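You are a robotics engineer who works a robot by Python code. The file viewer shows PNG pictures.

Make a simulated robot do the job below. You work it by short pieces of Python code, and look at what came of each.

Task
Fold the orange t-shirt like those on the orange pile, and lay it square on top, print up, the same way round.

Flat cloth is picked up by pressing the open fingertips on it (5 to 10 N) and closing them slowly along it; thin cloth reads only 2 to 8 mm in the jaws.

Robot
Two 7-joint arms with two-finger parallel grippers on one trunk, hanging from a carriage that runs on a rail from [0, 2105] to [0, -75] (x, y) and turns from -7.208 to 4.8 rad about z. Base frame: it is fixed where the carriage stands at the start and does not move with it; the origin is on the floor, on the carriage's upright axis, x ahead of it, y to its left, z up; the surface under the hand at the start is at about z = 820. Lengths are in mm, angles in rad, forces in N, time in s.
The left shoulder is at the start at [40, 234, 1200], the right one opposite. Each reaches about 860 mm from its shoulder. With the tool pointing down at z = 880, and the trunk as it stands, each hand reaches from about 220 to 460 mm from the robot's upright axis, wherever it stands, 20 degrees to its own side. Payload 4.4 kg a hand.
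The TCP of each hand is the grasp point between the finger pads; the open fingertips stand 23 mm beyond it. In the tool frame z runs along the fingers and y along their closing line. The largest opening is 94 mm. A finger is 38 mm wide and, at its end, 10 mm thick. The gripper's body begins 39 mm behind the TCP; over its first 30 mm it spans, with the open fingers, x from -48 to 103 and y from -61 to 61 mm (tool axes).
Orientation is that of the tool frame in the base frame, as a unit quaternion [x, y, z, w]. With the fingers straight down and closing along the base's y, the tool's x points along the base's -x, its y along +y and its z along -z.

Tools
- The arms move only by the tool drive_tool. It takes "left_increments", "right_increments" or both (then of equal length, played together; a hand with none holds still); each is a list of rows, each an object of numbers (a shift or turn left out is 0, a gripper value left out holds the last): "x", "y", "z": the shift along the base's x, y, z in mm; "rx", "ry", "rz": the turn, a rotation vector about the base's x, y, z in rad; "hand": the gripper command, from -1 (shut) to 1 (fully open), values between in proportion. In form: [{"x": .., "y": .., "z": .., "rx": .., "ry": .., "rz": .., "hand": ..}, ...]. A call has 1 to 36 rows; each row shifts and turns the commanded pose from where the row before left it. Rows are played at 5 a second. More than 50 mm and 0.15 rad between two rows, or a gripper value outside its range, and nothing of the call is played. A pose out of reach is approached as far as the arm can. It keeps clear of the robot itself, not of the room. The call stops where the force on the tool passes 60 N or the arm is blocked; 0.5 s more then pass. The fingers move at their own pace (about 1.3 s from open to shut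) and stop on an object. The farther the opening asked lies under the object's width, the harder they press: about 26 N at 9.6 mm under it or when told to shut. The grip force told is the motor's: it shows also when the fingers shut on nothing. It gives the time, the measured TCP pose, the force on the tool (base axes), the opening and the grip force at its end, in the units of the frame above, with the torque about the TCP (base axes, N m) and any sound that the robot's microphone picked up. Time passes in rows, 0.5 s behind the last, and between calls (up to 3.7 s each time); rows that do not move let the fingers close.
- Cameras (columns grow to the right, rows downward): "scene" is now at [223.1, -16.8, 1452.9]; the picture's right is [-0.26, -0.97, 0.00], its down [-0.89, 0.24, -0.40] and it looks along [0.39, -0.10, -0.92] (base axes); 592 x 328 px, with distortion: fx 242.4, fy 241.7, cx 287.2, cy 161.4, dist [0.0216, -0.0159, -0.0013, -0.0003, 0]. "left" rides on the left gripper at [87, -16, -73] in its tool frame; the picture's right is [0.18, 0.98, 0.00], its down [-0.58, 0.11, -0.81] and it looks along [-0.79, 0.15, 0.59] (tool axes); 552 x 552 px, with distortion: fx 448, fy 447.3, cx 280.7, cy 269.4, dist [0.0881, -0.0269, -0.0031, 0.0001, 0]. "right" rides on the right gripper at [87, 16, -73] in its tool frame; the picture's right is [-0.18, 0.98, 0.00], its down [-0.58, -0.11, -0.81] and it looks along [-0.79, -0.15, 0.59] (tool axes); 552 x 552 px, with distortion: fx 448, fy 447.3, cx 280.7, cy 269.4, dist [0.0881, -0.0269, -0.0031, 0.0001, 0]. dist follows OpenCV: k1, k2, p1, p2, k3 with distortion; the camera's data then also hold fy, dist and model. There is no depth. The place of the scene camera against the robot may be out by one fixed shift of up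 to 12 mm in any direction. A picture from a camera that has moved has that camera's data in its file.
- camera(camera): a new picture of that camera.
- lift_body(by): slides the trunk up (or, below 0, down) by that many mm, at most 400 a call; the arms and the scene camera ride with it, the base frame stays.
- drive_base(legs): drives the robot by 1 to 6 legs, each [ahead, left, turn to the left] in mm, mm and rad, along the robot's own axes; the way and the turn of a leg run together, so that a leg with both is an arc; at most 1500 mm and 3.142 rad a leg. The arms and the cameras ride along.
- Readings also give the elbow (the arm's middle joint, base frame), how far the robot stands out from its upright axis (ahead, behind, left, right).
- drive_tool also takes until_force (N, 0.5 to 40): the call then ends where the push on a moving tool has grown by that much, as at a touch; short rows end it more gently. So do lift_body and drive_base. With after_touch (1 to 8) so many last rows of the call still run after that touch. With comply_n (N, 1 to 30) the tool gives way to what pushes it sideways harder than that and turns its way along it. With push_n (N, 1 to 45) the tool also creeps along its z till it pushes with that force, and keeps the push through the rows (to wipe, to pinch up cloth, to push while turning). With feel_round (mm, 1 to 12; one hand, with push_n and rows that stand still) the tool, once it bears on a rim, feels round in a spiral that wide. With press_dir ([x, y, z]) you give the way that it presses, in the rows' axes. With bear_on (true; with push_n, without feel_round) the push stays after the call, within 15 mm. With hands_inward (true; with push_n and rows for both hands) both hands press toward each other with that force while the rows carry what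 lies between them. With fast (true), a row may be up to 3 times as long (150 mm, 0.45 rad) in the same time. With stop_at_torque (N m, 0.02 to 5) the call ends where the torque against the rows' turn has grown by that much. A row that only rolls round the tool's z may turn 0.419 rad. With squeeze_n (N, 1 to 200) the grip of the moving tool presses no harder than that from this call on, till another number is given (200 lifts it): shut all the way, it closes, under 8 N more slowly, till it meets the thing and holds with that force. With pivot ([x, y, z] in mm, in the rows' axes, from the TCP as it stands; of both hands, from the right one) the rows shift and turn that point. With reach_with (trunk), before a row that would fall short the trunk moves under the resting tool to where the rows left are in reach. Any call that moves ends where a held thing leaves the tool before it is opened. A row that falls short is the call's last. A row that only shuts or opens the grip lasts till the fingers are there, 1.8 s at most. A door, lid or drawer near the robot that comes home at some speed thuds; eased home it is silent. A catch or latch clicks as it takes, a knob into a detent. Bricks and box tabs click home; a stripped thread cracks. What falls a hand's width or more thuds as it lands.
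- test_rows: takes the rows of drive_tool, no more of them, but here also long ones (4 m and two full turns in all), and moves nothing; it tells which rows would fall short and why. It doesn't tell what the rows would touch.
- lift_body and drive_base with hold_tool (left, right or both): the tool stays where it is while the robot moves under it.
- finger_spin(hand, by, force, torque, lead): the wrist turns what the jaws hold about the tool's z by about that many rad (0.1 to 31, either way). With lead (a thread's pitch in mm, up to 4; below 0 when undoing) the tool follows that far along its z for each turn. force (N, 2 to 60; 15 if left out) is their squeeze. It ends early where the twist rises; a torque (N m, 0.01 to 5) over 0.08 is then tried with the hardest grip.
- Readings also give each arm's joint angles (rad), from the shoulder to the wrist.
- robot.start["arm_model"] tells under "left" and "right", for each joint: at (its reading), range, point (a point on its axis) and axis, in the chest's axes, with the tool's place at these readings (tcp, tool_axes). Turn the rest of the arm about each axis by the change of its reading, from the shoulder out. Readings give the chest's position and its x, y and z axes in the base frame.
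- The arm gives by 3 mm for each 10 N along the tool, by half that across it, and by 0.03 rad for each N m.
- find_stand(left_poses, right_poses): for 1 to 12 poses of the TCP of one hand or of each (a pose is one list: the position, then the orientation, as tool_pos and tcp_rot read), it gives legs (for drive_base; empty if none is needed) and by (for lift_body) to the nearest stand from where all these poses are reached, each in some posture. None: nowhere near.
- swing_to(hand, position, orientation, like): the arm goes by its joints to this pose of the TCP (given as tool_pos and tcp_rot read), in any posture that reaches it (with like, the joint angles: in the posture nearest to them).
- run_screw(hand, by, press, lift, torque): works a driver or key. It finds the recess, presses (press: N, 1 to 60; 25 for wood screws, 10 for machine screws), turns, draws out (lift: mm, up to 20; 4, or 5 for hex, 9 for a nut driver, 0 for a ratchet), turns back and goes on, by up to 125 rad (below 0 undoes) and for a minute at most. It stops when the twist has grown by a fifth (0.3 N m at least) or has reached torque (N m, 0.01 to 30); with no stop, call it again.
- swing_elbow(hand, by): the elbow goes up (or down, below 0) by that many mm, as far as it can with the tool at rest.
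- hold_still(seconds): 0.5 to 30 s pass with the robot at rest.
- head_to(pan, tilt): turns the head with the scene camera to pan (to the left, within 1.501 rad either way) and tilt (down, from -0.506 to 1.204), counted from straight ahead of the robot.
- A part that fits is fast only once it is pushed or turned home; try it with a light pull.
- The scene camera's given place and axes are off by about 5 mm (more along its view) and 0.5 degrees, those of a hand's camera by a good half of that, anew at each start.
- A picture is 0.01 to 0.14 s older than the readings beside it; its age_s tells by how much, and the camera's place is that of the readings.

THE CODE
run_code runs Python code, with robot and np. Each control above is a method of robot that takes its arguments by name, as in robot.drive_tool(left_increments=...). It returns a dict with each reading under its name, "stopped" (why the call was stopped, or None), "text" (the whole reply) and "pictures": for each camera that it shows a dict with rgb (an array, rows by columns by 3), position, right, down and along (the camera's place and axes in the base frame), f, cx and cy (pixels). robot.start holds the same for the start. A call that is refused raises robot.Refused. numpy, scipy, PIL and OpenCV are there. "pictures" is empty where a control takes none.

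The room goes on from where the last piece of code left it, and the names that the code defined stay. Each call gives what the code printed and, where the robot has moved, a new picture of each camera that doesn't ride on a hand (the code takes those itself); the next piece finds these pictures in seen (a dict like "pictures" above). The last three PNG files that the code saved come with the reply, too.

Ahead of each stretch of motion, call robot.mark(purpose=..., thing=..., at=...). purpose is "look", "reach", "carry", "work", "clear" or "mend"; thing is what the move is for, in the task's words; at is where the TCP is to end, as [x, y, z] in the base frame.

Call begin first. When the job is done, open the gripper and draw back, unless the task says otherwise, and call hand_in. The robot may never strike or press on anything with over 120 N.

Request:
begin()

```text
The code runs in /workdir/runs/start0.
time: 0.0
left_tool_pos: [598.5, 168.8, 1127.5]
left_tcp_rot: [-0.001, 1.0, 0.0, 0.0]
left_force: [0.0, 0.0, 0.0]
left_ft_torque: [0.0, 0.0, 0.0]
left_width: 94.1
left_finger_force: 0.0
left_joint angles: [1.691, 0.545, -1.506, 1.435, 1.656, -1.709, 0.901]
left_elbow: [374.0, 402.0, 1242.0]
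right_tool_pos: [555.4, -323.7, 1095.2]
right_tcp_rot: [0.0, 1.0, -0.001, 0.001]
right_force: [0.0, 0.0, 0.0]
right_ft_torque: [0.0, 0.0, 0.0]
right_width: 94.1
right_finger_force: 0.1
right_joint angles: [1.606, 0.916, -1.461, 1.634, 1.599, -1.707, 0.719]
right_elbow: [292.0, -513.0, 1212.0]
trunk travel left (down, up): [-337.0, 433.0]
robot x, y, heading: [1.4, 0.5, -0.002]
stands out: [650.0, 90.0, 470.0, 590.0]
chest position: [0.0, 0.0, 1199.6]
chest axes: [[1.0, 0.0, 0.0], [0.0, 1.0, 0.0], [0.0, 0.0, 1.0]]
head pan, tilt: [-0.26, 1.157]
at 0 s; pictures: scene
```

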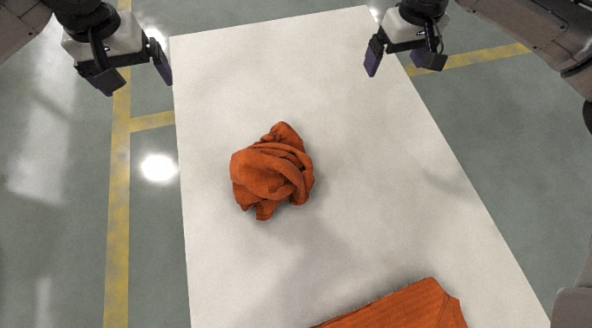

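```python
import json, os
from PIL import Image
print(os.getcwd())
s=robot.start
for k,v in s.items():
    if k not in('pictures','text'): print(k, v)
for k,v in s['pictures'].items():
    print(k,{a:b for a,b in v.items() if a!='rgb'})
def save(p,name,scale=2):
    im=Image.fromarray(np.asarray(p['rgb']).astype(np.uint8))
    im=im.resize((int(im.width*scale),int(im.height*scale)),Image.LANCZOS); im.save(name)
P={}
for c in ['scene','left','right']:
    r=robot.camera(camera=c)
    P[c]=r['pictures'][c]
    print(c,{a:b for a,b in P[c].items() if a!='rgb'})
    save(P[c],c+'.png',2 if c=='scene' else 1.5)
```

```text
/workdir/runs/start0
stopped None
time 0.0
left_tool_pos [598.5, 168.8, 1127.5]
left_tcp_rot [-0.001, 1.0, 0.0, 0.0]
left_force [0.0, 0.0, 0.0]
left_ft_torque [0.0, 0.0, 0.0]
left_width 94.1
left_finger_force 0.0
left_joint angles [1.691, 0.545, -1.506, 1.435, 1.656, -1.709, 0.901]
left_elbow [374.0, 402.0, 1242.0]
right_tool_pos [555.4, -323.7, 1095.2]
right_tcp_rot [0.0, 1.0, -0.001, 0.001]
right_force [0.0, 0.0, 0.0]
right_ft_torque [0.0, 0.0, 0.0]
right_width 94.1
right_finger_force 0.1
right_joint angles [1.606, 0.916, -1.461, 1.634, 1.599, -1.707, 0.719]
right_elbow [292.0, -513.0, 1212.0]
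trunk travel left (down, up) [-337.0, 433.0]
robot x, y, heading [1.4, 0.5, -0.002]
stands out [650.0, 90.0, 470.0, 590.0]
chest position [0.0, 0.0, 1199.6]
chest axes [[1.0, 0.0, 0.0], [0.0, 1.0, 0.0], [0.0, 0.0, 1.0]]
head pan, tilt [-0.26, 1.157]
arm_model {'left': {'at': [1.69105, 0.54454, -1.50709, 1.43536, 1.65562, -1.70938, 0.90094], 'range': [[-1.15192, 2.96706], [-0.40143, 2.56563], [-2.56563, 2.56563], [0.03491, 2.51327], [-2.86234, 2.86234], [-2.00713, 2.00713], [-3.00197, 3.00197]], 'point': [[40.0, 161.4, 0.0], [40.0, 234.3, 0.0], [135.4, 292.5, 11.6], [373.8, 401.6, 42.4], [462.1, 340.5, 59.4], [598.4, 168.7, 90.0], [598.4, 168.8, 35.0]], 'axis': [[0.0, -1.0, 0.0], [-0.12, 0.0, 0.9928], [-0.8492, -0.518, -0.1027], [0.1526, -0.0545, -0.9868], [-0.6156, 0.7759, -0.138], [-0.7833, -0.6216, -0.0008], [-0.0006, -0.0006, 1.0]], 'slides': [False, False, False, False, False, False, False], 'tcp': [598.5, 168.8, -72.0], 'tool_axes': [[-1.0, -0.0009, -0.0006], [-0.0009, 1.0, 0.0006], [0.0006, 0.0006, -1.0]]}, 'right': {'at': [1.60623, 0.91612, -1.46067, 1.63328, 1.5989, -1.70763, 0.71942], 'range': [[-1.15192, 2.96706], [-0.40143, 2.56563], [-2.56563, 2.56563], [0.03491, 2.51327], [-2.86234, 2.86234], [-2.00713, 2.00713], [-3.00197, 3.00197]], 'point': [[40.0, -161.4, 0.0], [40.0, -234.4, 0.0], [108.4, -323.5, 2.4], [292.4, -512.5, 12.4], [390.5, -468.0, 27.5], [555.3, -323.4, 57.6], [555.3, -323.5, 2.6]], 'axis': [[0.0, -1.0, 0.0], [0.0353, 0.0, -0.9994], [0.6085, -0.7933, 0.0215], [-0.1223, -0.0669, 0.9902], [0.7446, 0.6535, 0.1361], [0.6594, -0.7518, 0.0022], [0.0013, -0.0019, -1.0]], 'slides': [False, False, False, False, False, False, False], 'tcp': [555.5, -323.7, -104.4], 'tool_axes': [[-1.0, -0.0006, -0.0013], [-0.0006, 1.0, -0.0019], [0.0013, -0.0019, -1.0]]}}
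scene {'position': array([ 223.1,  -16.8, 1452.9]), 'right': array([-0.2574, -0.9663,  0.    ]), 'down': array([-0.885 ,  0.2357, -0.4015]), 'along': array([ 0.388 , -0.1033, -0.9159]), 'f': 242.4, 'cx': 287.2, 'cy': 161.4, 'fy': 241.7, 'dist': array([ 0.0216, -0.0159, -0.0013, -0.0003,  0.    ]), 'model': 'radial', 'age_s': 0.088}
right {'position': array([ 468.2, -306.6, 1168.2]), 'right': array([ 1.824e-01,  9.832e-01, -5.000e-04]), 'down': array([ 0.581 , -0.1073,  0.8067]), 'along': array([ 0.7932, -0.1474, -0.5909]), 'f': 448.0, 'cx': 280.7, 'cy': 269.4, 'fy': 447.3, 'dist': array([ 0.0881, -0.0269, -0.0031,  0.0001,  0.    ]), 'model': 'radial', 'age_s': 0.069}
left {'position': array([ 511.5,  151.9, 1200.9]), 'right': array([-0.1859,  0.9825,  0.0018]), 'down': array([0.5812, 0.1085, 0.8065]), 'along': array([ 0.7922,  0.151 , -0.5912]), 'f': 448.0, 'cx': 280.7, 'cy': 269.4, 'fy': 447.3, 'dist': array([ 0.0881, -0.0269, -0.0031,  0.0001,  0.    ]), 'model': 'radial', 'age_s': 0.068}
scene {'position': array([ 223.1,  -16.8, 1452.9]), 'right': array([-0.2574, -0.9663,  0.    ]), 'down': array([-0.885 ,  0.2357, -0.4015]), 'along': array([ 0.388 , -0.1033, -0.9159]), 'f': 242.4, 'cx': 287.2, 'cy': 161.4, 'fy': 241.7, 'dist': array([ 0.0216, -0.0159, -0.0013, -0.0003,  0.    ]), 'model': 'radial', 'age_s': 0.088}
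left {'position': array([ 511.5,  151.9, 1200.9]), 'right': array([-0.1859,  0.9825,  0.0018]), 'down': array([0.5812, 0.1085, 0.8065]), 'along': array([ 0.7922,  0.151 , -0.5912]), 'f': 448.0, 'cx': 280.7, 'cy': 269.4, 'fy': 447.3, 'dist': array([ 0.0881, -0.0269, -0.0031,  0.0001,  0.    ]), 'model': 'radial', 'age_s': 0.068}
right {'position': array([ 468.2, -306.6, 1168.2]), 'right': array([ 1.824e-01,  9.832e-01, -5.000e-04]), 'down': array([ 0.581 , -0.1073,  0.8067]), 'along': array([ 0.7932, -0.1474, -0.5909]), 'f': 448.0, 'cx': 280.7, 'cy': 269.4, 'fy': 447.3, 'dist': array([ 0.0881, -0.0269, -0.0031,  0.0001,  0.    ]), 'model': 'radial', 'age_s': 0.069}
at 0 s; pictures: scene.png, left.png, right.png
```

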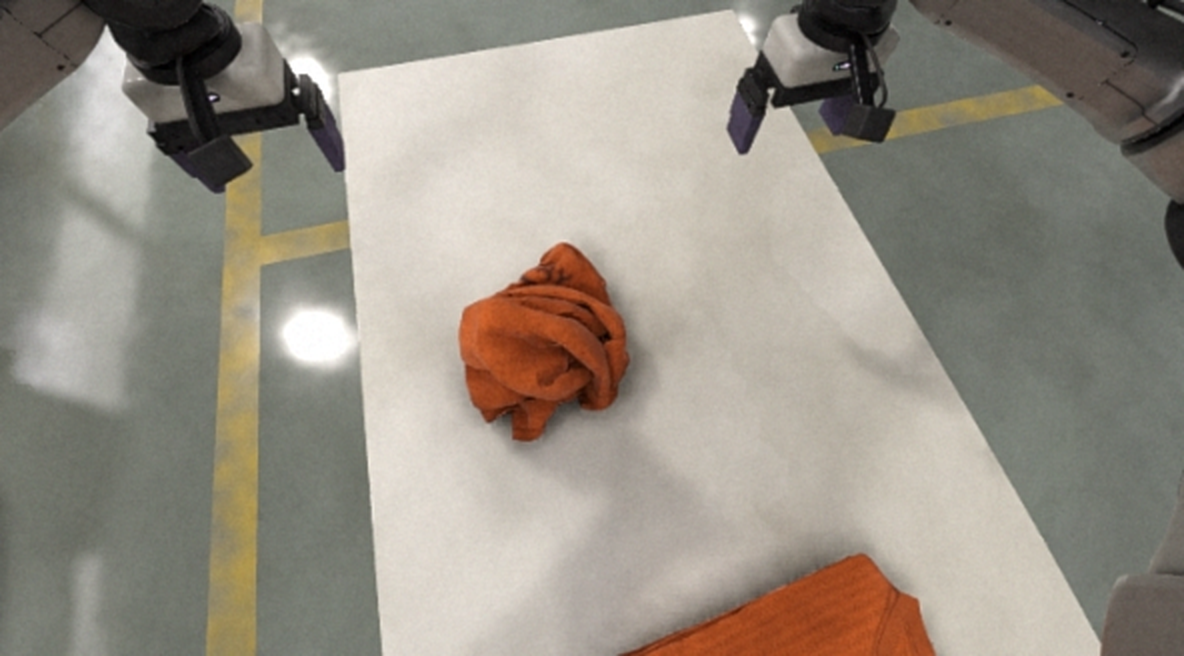

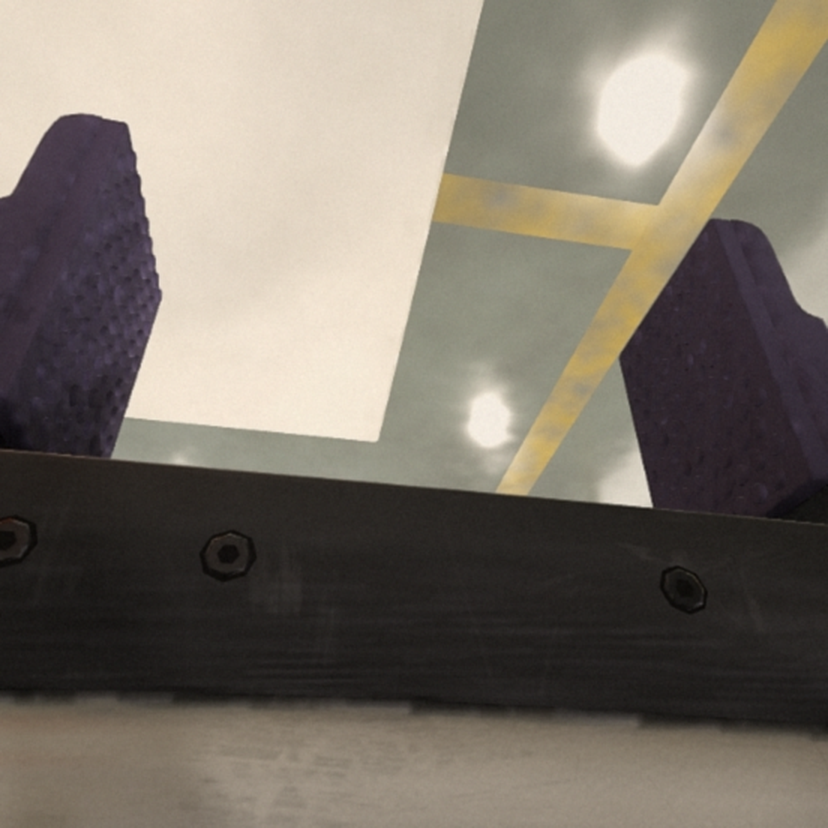

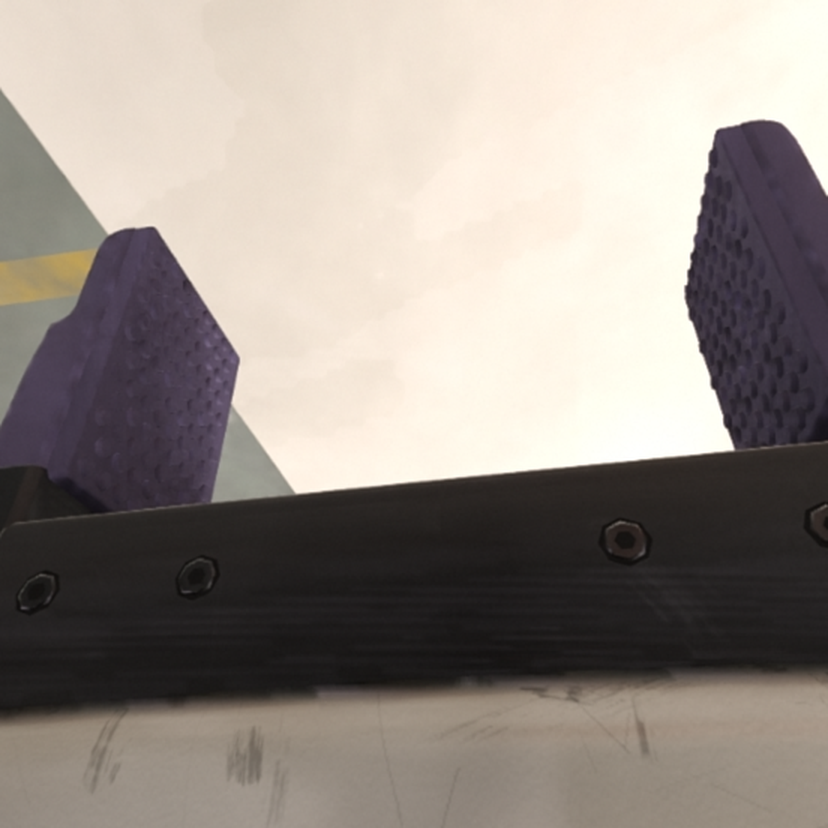

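```python
import cv2
from PIL import ImageDraw
from scipy.spatial.transform import Rotation as Rot
def K(p): return np.array([[p['f'],0,p['cx']],[0,p.get('fy',p['f']),p['cy']],[0,0,1.]])
def ray(p,u,v):
    n=cv2.undistortPoints(np.array([[[u,v]]],float),K(p),np.asarray(p['dist'],float))[0,0]
    d=n[0]*np.asarray(p['right'])+n[1]*np.asarray(p['down'])+np.asarray(p['along'])
    return d/np.linalg.norm(d)
def onz(p,u,v,z=820):
    d=ray(p,u,v); o=np.asarray(p['position'],float)
    return o+d*(z-o[2])/d[2]
def proj(p,X):
    X=np.asarray(X,float).reshape(-1,3)-np.asarray(p['position'],float)
    R=np.array([p['right'],p['down'],p['along']],float)
    c=X@R.T
    x=c[:,0]/c[:,2]; y=c[:,1]/c[:,2]
    k1,k2,p1,p2,k3=p['dist']; r2=x*x+y*y
    rad=1+k1*r2+k2*r2**2+k3*r2**3
    xd=x*rad+2*p1*x*y+p2*(r2+2*x*x); yd=y*rad+p1*(r2+2*y*y)+2*p2*x*y
    uv=np.stack([p['f']*xd+p['cx'],p.get('fy',p['f'])*yd+p['cy']],1)
    uv[(c[:,2]<=0)|(r2>3.5)]=-1e4
    return uv
def top(p,name,xr=(-200,1100),yr=(-600,400),z=820,s=1.0,grid=100,pts=None):
    # picture: up=+x, left=+y
    H=int((xr[1]-xr[0])*s); W=int((yr[1]-yr[0])*s)
    xs=xr[1]-(np.arange(H)+.5)/s; ys=yr[1]-(np.arange(W)+.5)/s
    XX,YY=np.meshgrid(xs,ys,indexing='ij')
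    uv=proj(p,np.stack([XX.ravel(),YY.ravel(),np.full(XX.size,z)],1)).astype(np.float32)
    im=cv2.remap(np.asarray(p['rgb']).astype(np.uint8),uv[:,0].reshape(H,W),uv[:,1].reshape(H,W),cv2.INTER_CUBIC)
    raw=im.copy()
    if name:
        I=Image.fromarray(im); D=ImageDraw.Draw(I,'RGBA')
        if grid:
            for x in range(int(np.ceil(xr[0]/grid))*grid,xr[1]+1,grid):
                r=(xr[1]-x)*s; D.line([(0,r),(W,r)],fill=(0,0,255,60)); D.text((2,r+1),'x%d'%x,fill=(0,0,200,255))
            for y in range(int(np.ceil(yr[0]/grid))*grid,yr[1]+1,grid):
                c=(yr[1]-y)*s; D.line([(c,0),(c,H)],fill=(0,0,255,60)); D.text((c+2,2),'y%d'%y,fill=(0,0,200,255))
        if pts is not None:
            for q in pts:
                r=(xr[1]-q[0])*s;c=(yr[1]-q[1])*s; D.ellipse([c-3,r-3,c+3,r+3],outline=(0,255,0,255),width=2)
        I.save(name)
    return raw
top(P['scene'],'top.png',s=0.8)
p=P['scene']
for uv in [(170,37),(366,5),(190,327),(550,327),(432,277)]: print(uv,onz(p,*uv).round())
```

```text
(170, 37) [1080.  197.  820.]
(366, 5) [1061. -561.  820.]
(190, 327) [163. 219. 820.]
(550, 327) [ -47. -546.  820.]
(432, 277) [ 116. -340.  820.]
at 0 s; pictures: top.png
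```

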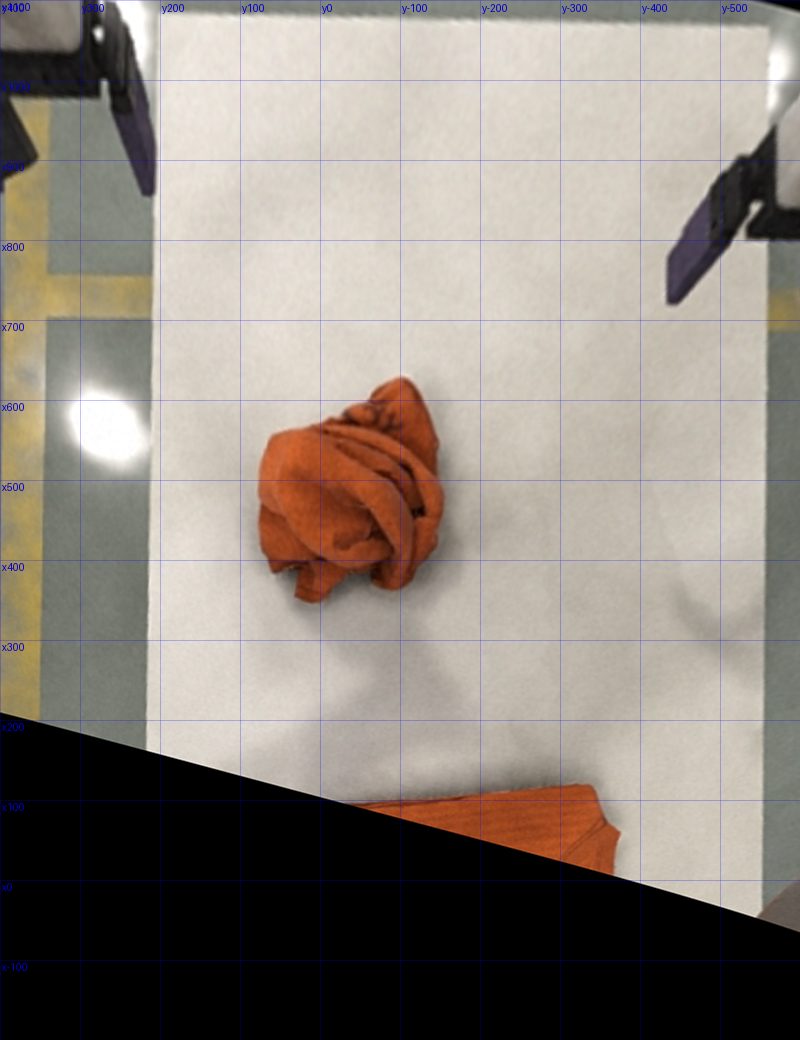

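```python
robot.mark(purpose="look",thing="orange pile",at=[555,-324,1095])
r=robot.head_to(pan=-1.5,tilt=1.2)
print(r['text'])
p=robot.camera(camera='scene')['pictures']['scene']; P['s1']=p
print({a:b for a,b in p.items() if a!='rgb'})
save(p,'scene.png',2)
top(p,'top.png',xr=(-800,800),yr=(-800,300),s=0.7)
```

```text
time: 1.8
left_tool_pos: [598.5, 168.8, 1127.5]
left_tcp_rot: [-0.001, 1.0, 0.0, 0.0]
left_force: [0.1, 0.1, -0.1]
left_ft_torque: [-0.02, 0.01, 0.01]
left_width: 94.1
left_finger_force: 0.1
left_joint angles: [1.691, 0.545, -1.506, 1.435, 1.656, -1.709, 0.901]
left_elbow: [374.0, 402.0, 1242.0]
right_tool_pos: [555.4, -323.7, 1095.2]
right_tcp_rot: [0.0, 1.0, -0.001, 0.001]
right_force: [-0.2, 0.1, 0.1]
right_ft_torque: [-0.02, -0.03, 0.0]
right_width: 94.1
right_finger_force: 0.0
right_joint angles: [1.606, 0.916, -1.461, 1.634, 1.599, -1.707, 0.719]
right_elbow: [292.0, -513.0, 1212.0]
trunk travel left (down, up): [-337.0, 433.0]
robot x, y, heading: [1.4, 0.5, -0.002]
stands out: [650.0, 90.0, 470.0, 590.0]
chest position: [0.0, 0.0, 1199.6]
chest axes: [[1.0, 0.0, 0.0], [0.0, 1.0, 0.0], [0.0, 0.0, 1.0]]
head pan, tilt: [-1.497, 1.201]
{'position': array([ 164.5,  -61.3, 1450.2]), 'right': array([-0.9974, -0.0725,  0.    ]), 'down': array([-0.0676,  0.9297, -0.3619]), 'along': array([ 0.0262, -0.361 , -0.9322]), 'f': 242.4, 'cx': 287.2, 'cy': 161.4, 'fy': 241.7, 'dist': array([ 0.0216, -0.0159, -0.0013, -0.0003,  0.    ]), 'model': 'radial', 'age_s': 0.078}
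at 2 s; pictures: scene, scene.png, top.png
```

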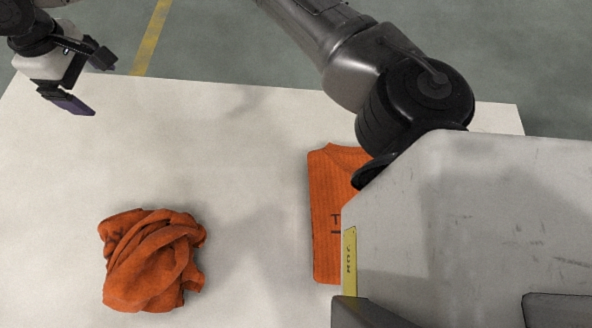

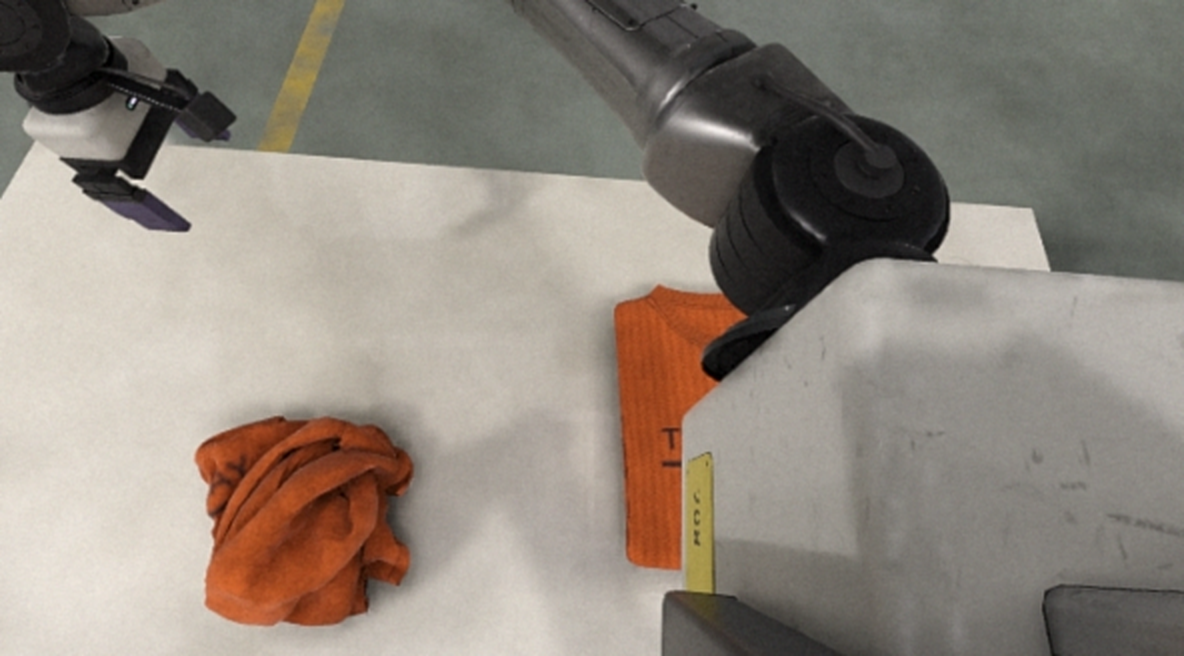

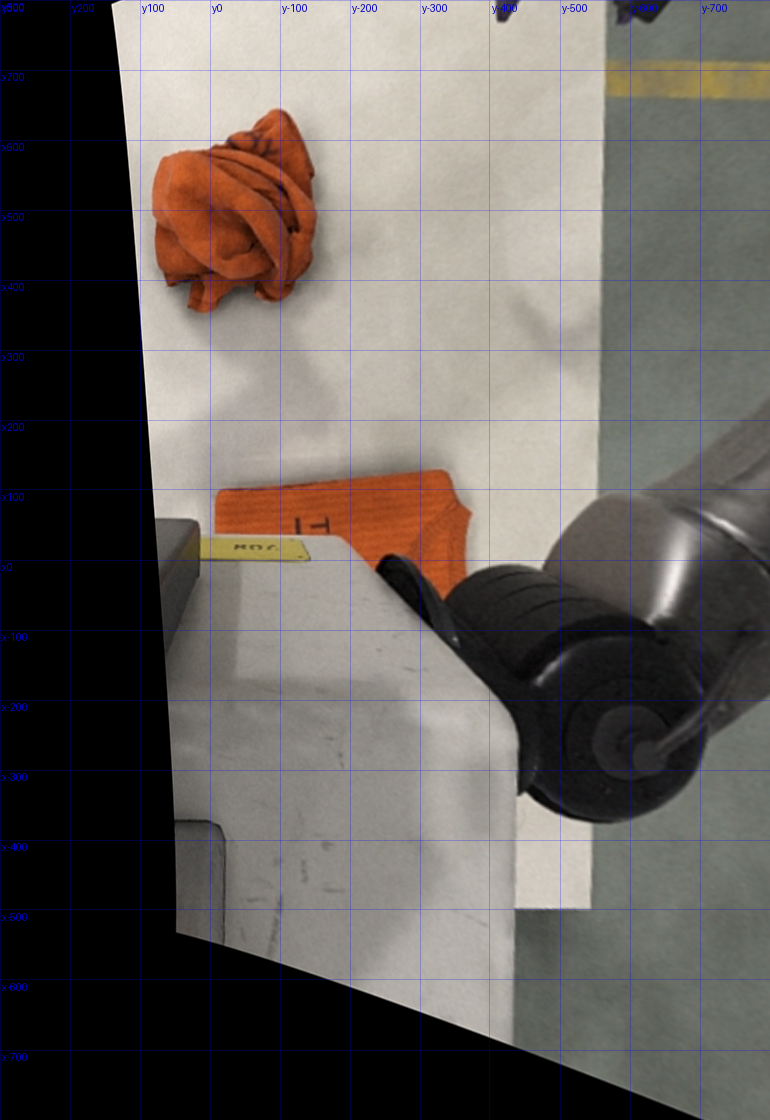

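```python
def tr(**k):
    try:
        r=robot.test_rows(**k); return r['text']
    except robot.Refused as e: return 'REF '+str(e)
print(tr(left_increments=[{'z':-280}]))
print(tr(left_increments=[{'z':-280,'x':-100},{'x':50},{'x':50},{'x':50},{'x':50},{'x':50}]))
print(tr(right_increments=[{'z':-250,'x':-100},{'x':50},{'x':50},{'x':50},{'x':50},{'x':50},{'x':50}]))
r=robot.find_stand(left_poses=[[750,0,845,0,1,0,0]],right_poses=[[750,-400,845,0,1,0,0]]); print(r)
r=robot.find_stand(left_poses=[[650,0,845,0,1,0,0]],right_poses=[[650,-400,845,0,1,0,0]]); print(r)
```

```text
every row is in reach
left hand would fall short: row 6 (row 6: the arm is stretched; short by 35.0 mm and 0.0 rad; no clear posture reaches the last pose from here; with reach_with the robot looks for a place from which the rows are in reach)
right hand would fall short: row 7 (row 7: the arm is stretched; short by 45.0 mm and 0.0 rad; no clear posture reaches the last pose from here; with reach_with the robot looks for a place from which the rows are in reach)
{'stopped': None, 'text': 'legs: None\nby: None', 'legs': None, 'by': None, 'pictures': {}}
{'stopped': None, 'text': 'legs: [[0.0, -71.5, 0.0]]\nby: -100.0', 'legs': [[0.0, -71.5, 0.0]], 'by': -100.0, 'pictures': {}}
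at 2 s; pictures: scene
```

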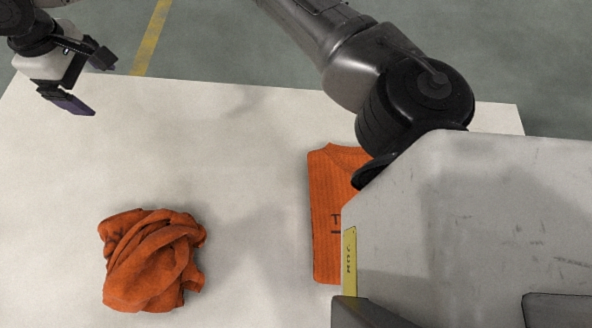

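```python
robot.mark(purpose="look",thing="orange pile",at=[-100,-380,1095])
th=-1.15; 
try:
    r=robot.drive_base(legs=[[0,250,th]])
    print(r['text'])
except robot.Refused as e: print(e)
```

```text
time: 5.3
left_tool_pos: [385.5, -293.3, 1127.8]
left_tcp_rot: [0.556, 0.831, 0.001, 0.0]
left_force: [-0.1, 1.1, 0.2]
left_ft_torque: [-0.22, 0.12, 0.11]
left_width: 94.1
left_finger_force: 0.0
left_joint angles: [1.691, 0.545, -1.508, 1.435, 1.656, -1.71, 0.901]
left_elbow: [514.0, 3.0, 1242.0]
right_tool_pos: [-86.0, -441.6, 1095.1]
right_tcp_rot: [0.556, 0.831, -0.001, 0.0]
right_force: [0.9, 0.6, 0.3]
right_ft_torque: [-0.24, 0.11, -0.04]
right_width: 94.1
right_finger_force: 0.0
right_joint angles: [1.606, 0.916, -1.461, 1.634, 1.599, -1.707, 0.719]
right_elbow: [-362.0, -271.0, 1212.0]
trunk travel left (down, up): [-337.0, 433.0]
robot x, y, heading: [-4.5, 195.2, -1.175]
stands out: [650.0, 90.0, 480.0, 590.0]
chest position: [0.7, 195.4, 1199.6]
chest axes: [[0.3819, -0.9242, 0.0002], [0.9242, 0.3819, 0.0006], [-0.0006, -0.0001, 1.0]]
head pan, tilt: [-1.497, 1.201]
cut short: leg 1
at 5 s; pictures: scene
```

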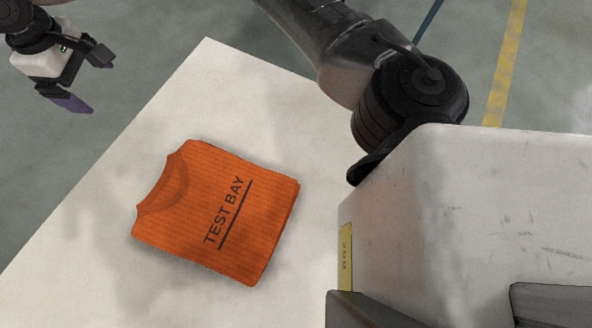

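```python
def snap(c='scene',n=6):
    ps=[robot.camera(camera=c)['pictures'][c] for i in range(n)]
    p=dict(ps[-1]); p['rgb']=np.clip(np.mean([np.asarray(q['rgb'],float) for q in ps],0),0,255).astype(np.uint8)
    return p
def crop(p,box,name,scale=4):
    im=Image.fromarray(np.asarray(p['rgb']).astype(np.uint8)).crop(box)
    im.resize((int(im.width*scale),int(im.height*scale)),Image.BICUBIC).save(name)
p=snap(); P['s2']=p
print({a:b for a,b in p.items() if a!='rgb'})
crop(p,(110,120,320,300),'crop.png',5)
top(p,'top.png',xr=(-250,250),yr=(-450,100),z=850,s=1.8,grid=50)
q=snap('right',2); save(q,'right.png',1.5)
```

```text
{'position': array([   6.7,   20. , 1450.2]), 'right': array([-4.479e-01,  8.941e-01, -2.000e-04]), 'down': array([ 0.8337,  0.4175, -0.3613]), 'along': array([-0.323 , -0.162 , -0.9324]), 'f': 242.4, 'cx': 287.2, 'cy': 161.4, 'fy': 241.7, 'dist': array([ 0.0216, -0.0159, -0.0013, -0.0003,  0.    ]), 'model': 'radial', 'age_s': 0.071}
at 5 s; pictures: crop.png, top.png, right.png
```

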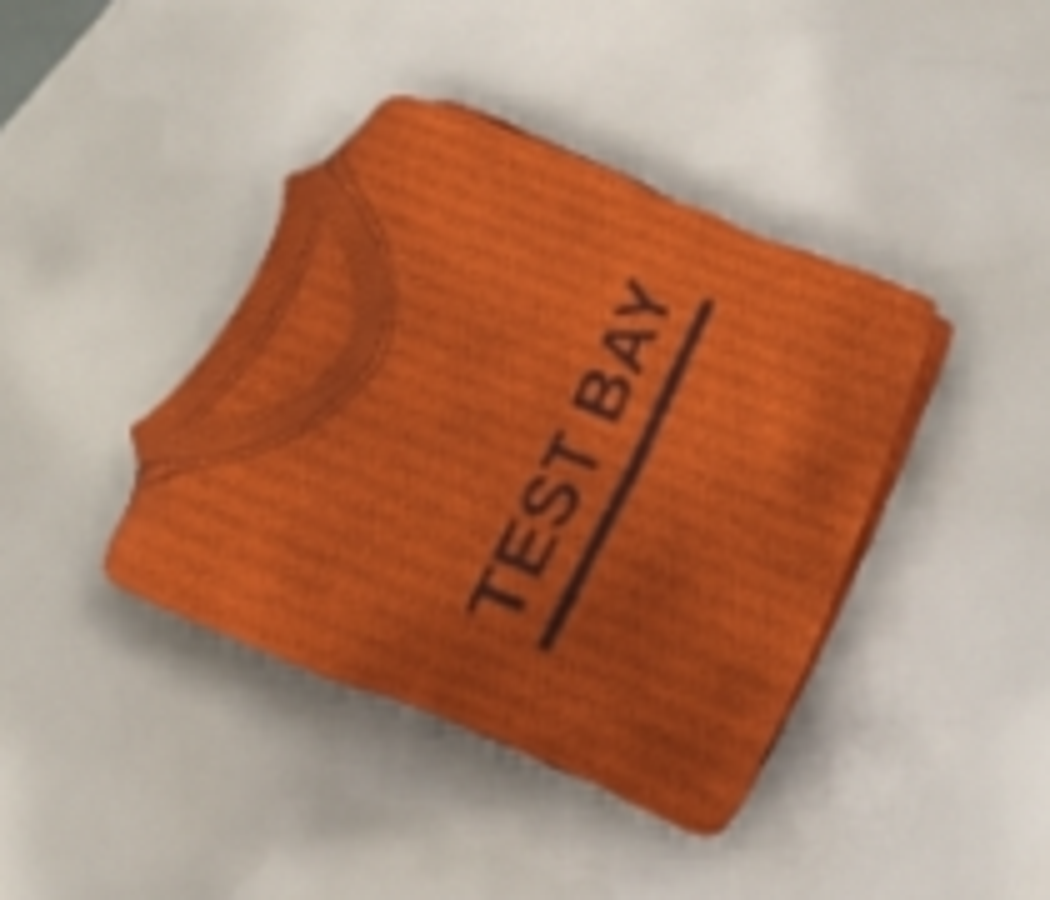

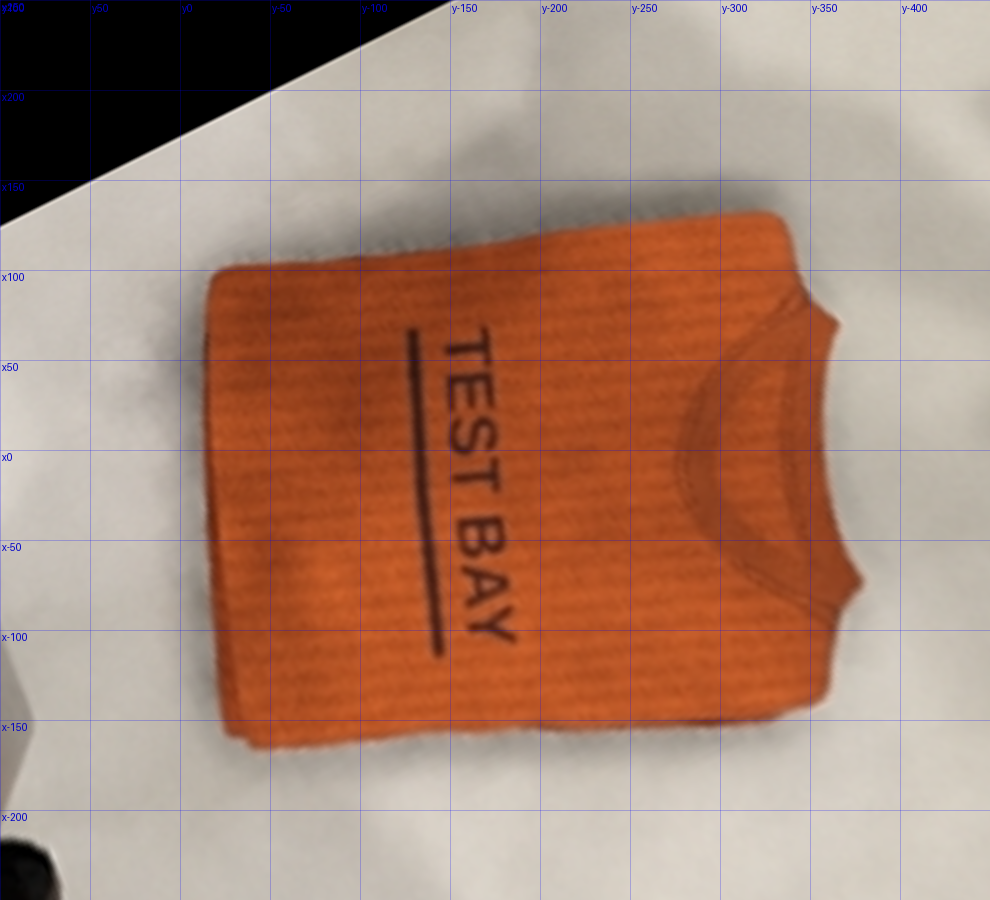

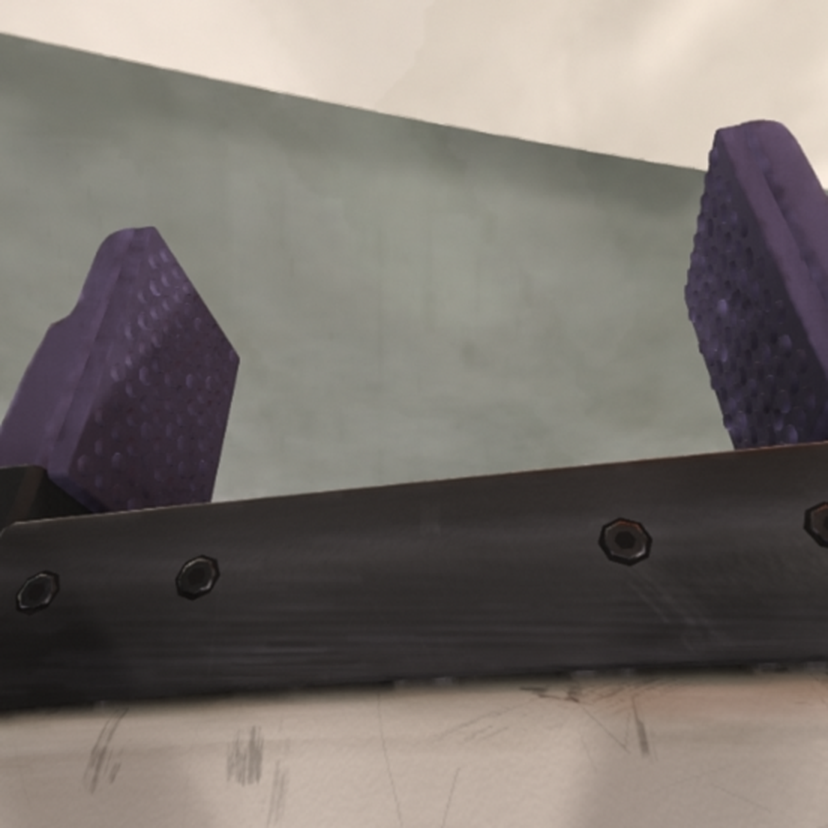

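```python
def tri(obs):
    A=np.zeros((3,3));b=np.zeros(3)
    for p,u,v in obs:
        d=ray(p,u,v);o=np.asarray(p['position'],float);M=np.eye(3)-np.outer(d,d);A+=M;b+=M@o
    X=np.linalg.solve(A,b)
    return X,[np.round(proj(p,X)[0]-[u,v],1) for p,u,v in obs]
crop(P['s1'],(290,130,380,300),'a.png',6)
crop(P['scene'],(380,260,490,328),'b.png',8)
crop(P['s2'],(120,130,310,295),'c.png',6)
```

```text
at 5 s; pictures: a.png, b.png, c.png
```

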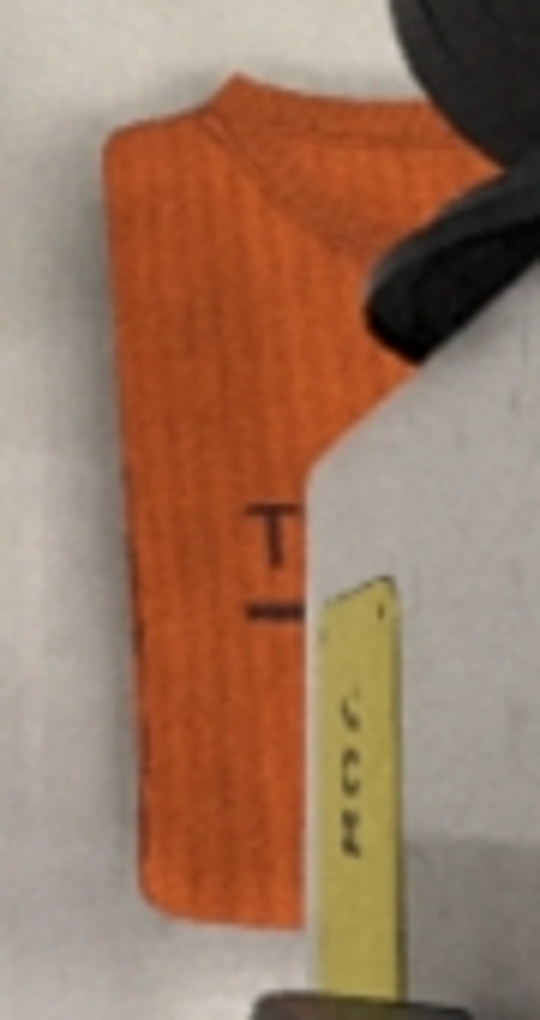

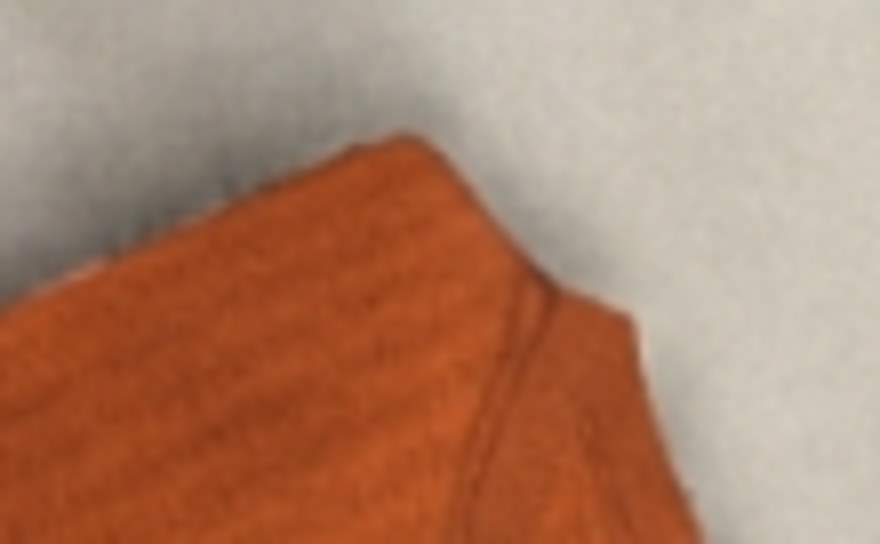

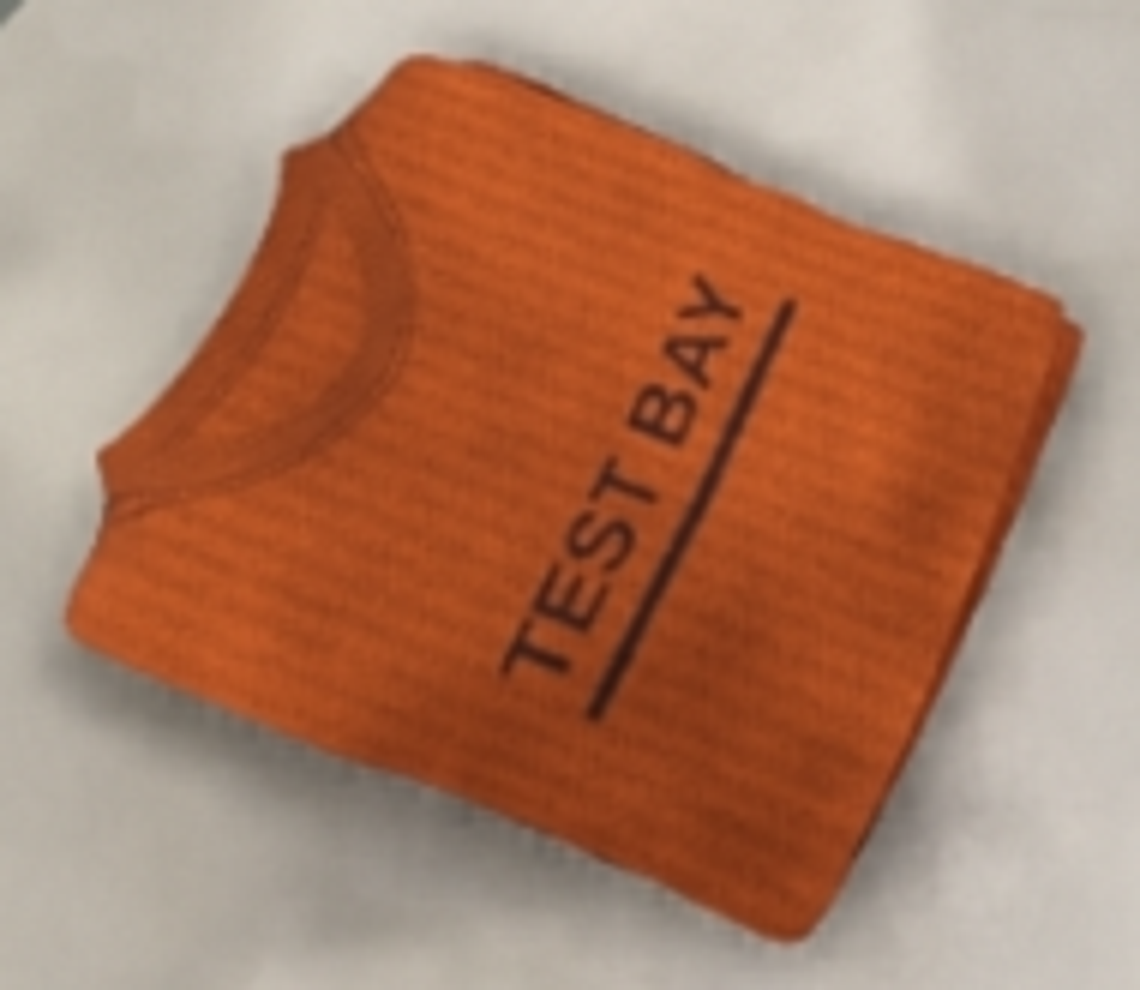

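```python
def c2(box,scale,u,v): return (box[0]+u/scale-0.5, box[1]+v/scale-0.5)
A=lambda u,v:(P['s1'],)+c2((290,130),6,u,v)
B=lambda u,v:(P['scene'],)+c2((380,260),8,u,v)
C=lambda u,v:(P['s2'],)+c2((120,130),6,u,v)
print('collar tip',tri([A(237,70),B(634,316),C(97,456)]))
print('collar base',tri([A(204,112),B(555,290),C(106,505)]))
print('bar end',tri([A(247,613),C(594,718)]))
print('T',tri([A(245,512),C(507,677)]))
print('table corner',tri([(P['s1'],515.5,104),(P['s2'],206.5,36.5)]))
print(onz(P['s1'],515.5,104),onz(P['s2'],206.5,36.5))
for z in (840,850,860):
  print(z,[onz(*C(u,v),z)[:2].round().tolist() for u,v in [(97,456),(283,155),(62,630),(400,50),(1065,298),(805,950),(594,718),(790,300),(412,310)]])
```

```text
collar tip (array([  70.75551662, -356.59119429,  859.92087206]), [array([0.8, 0. ]), array([ 0.9, -0.8]), array([0.7, 0.8])])
collar base (array([  84.62810789, -333.01424859,  869.55071224]), [array([ 1.5, -0.8]), array([ 0.3, -0.9]), array([1. , 1.6])])
bar end (array([  66.06116209, -122.36071432,  865.23550677]), [array([ 0.6, -1.1]), array([0.6, 1.1])])
T (array([  67.76841655, -160.16779941,  866.59862997]), [array([ 0.4, -0.7]), array([0.4, 0.7])])
table corner (array([-498.9420399 , -543.30669833,  821.30203377]), [array([ 0.4, -0.4]), array([0.2, 0.4])])
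[-498.73071786 -542.66581445  820.        ] [-501.30652329 -546.25789305  820.        ]
840 [[72.0, -372.0], [-74.0, -386.0], [134.0, -339.0], [-141.0, -370.0], [-171.0, -41.0], [101.0, -17.0], [67.0, -131.0], [-117.0, -148.0], [-39.0, -292.0]]
850 [[71.0, -366.0], [-73.0, -380.0], [132.0, -333.0], [-139.0, -364.0], [-168.0, -40.0], [100.0, -16.0], [66.0, -129.0], [-115.0, -145.0], [-39.0, -287.0]]
860 [[70.0, -359.0], [-71.0, -373.0], [130.0, -327.0], [-137.0, -357.0], [-166.0, -39.0], [98.0, -15.0], [65.0, -126.0], [-113.0, -142.0], [-38.0, -282.0]]
at 5 s; pictures: none, as the robot has not moved
```

```python
robot.mark(purpose="look",thing="orange t-shirt",at=[385,-293,1128])
r=robot.head_to(pan=0.7,tilt=1.15)
p=snap(); P['s3']=p
print({a:b for a,b in p.items() if a!='rgb'})
top(p,'top.png',xr=(300,700),yr=(-230,170),z=850,s=2.4,grid=50)
top(P['scene'],'top0.png',xr=(300,700),yr=(-230,170),z=850,s=2.4,grid=50)
top(P['s1'],'top1.png',xr=(300,700),yr=(-230,170),z=850,s=2.4,grid=50)
```

```text
{'position': array([ 119.5,   17.1, 1453.3]), 'right': array([-0.4627, -0.8865,  0.    ]), 'down': array([-0.8097,  0.4226, -0.4072]), 'along': array([ 0.361 , -0.1884, -0.9134]), 'f': 242.4, 'cx': 287.2, 'cy': 161.4, 'fy': 241.7, 'dist': array([ 0.0216, -0.0159, -0.0013, -0.0003,  0.    ]), 'model': 'radial', 'age_s': 0.065}
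at 8 s; pictures: scene, top.png, top0.png, top1.png
```

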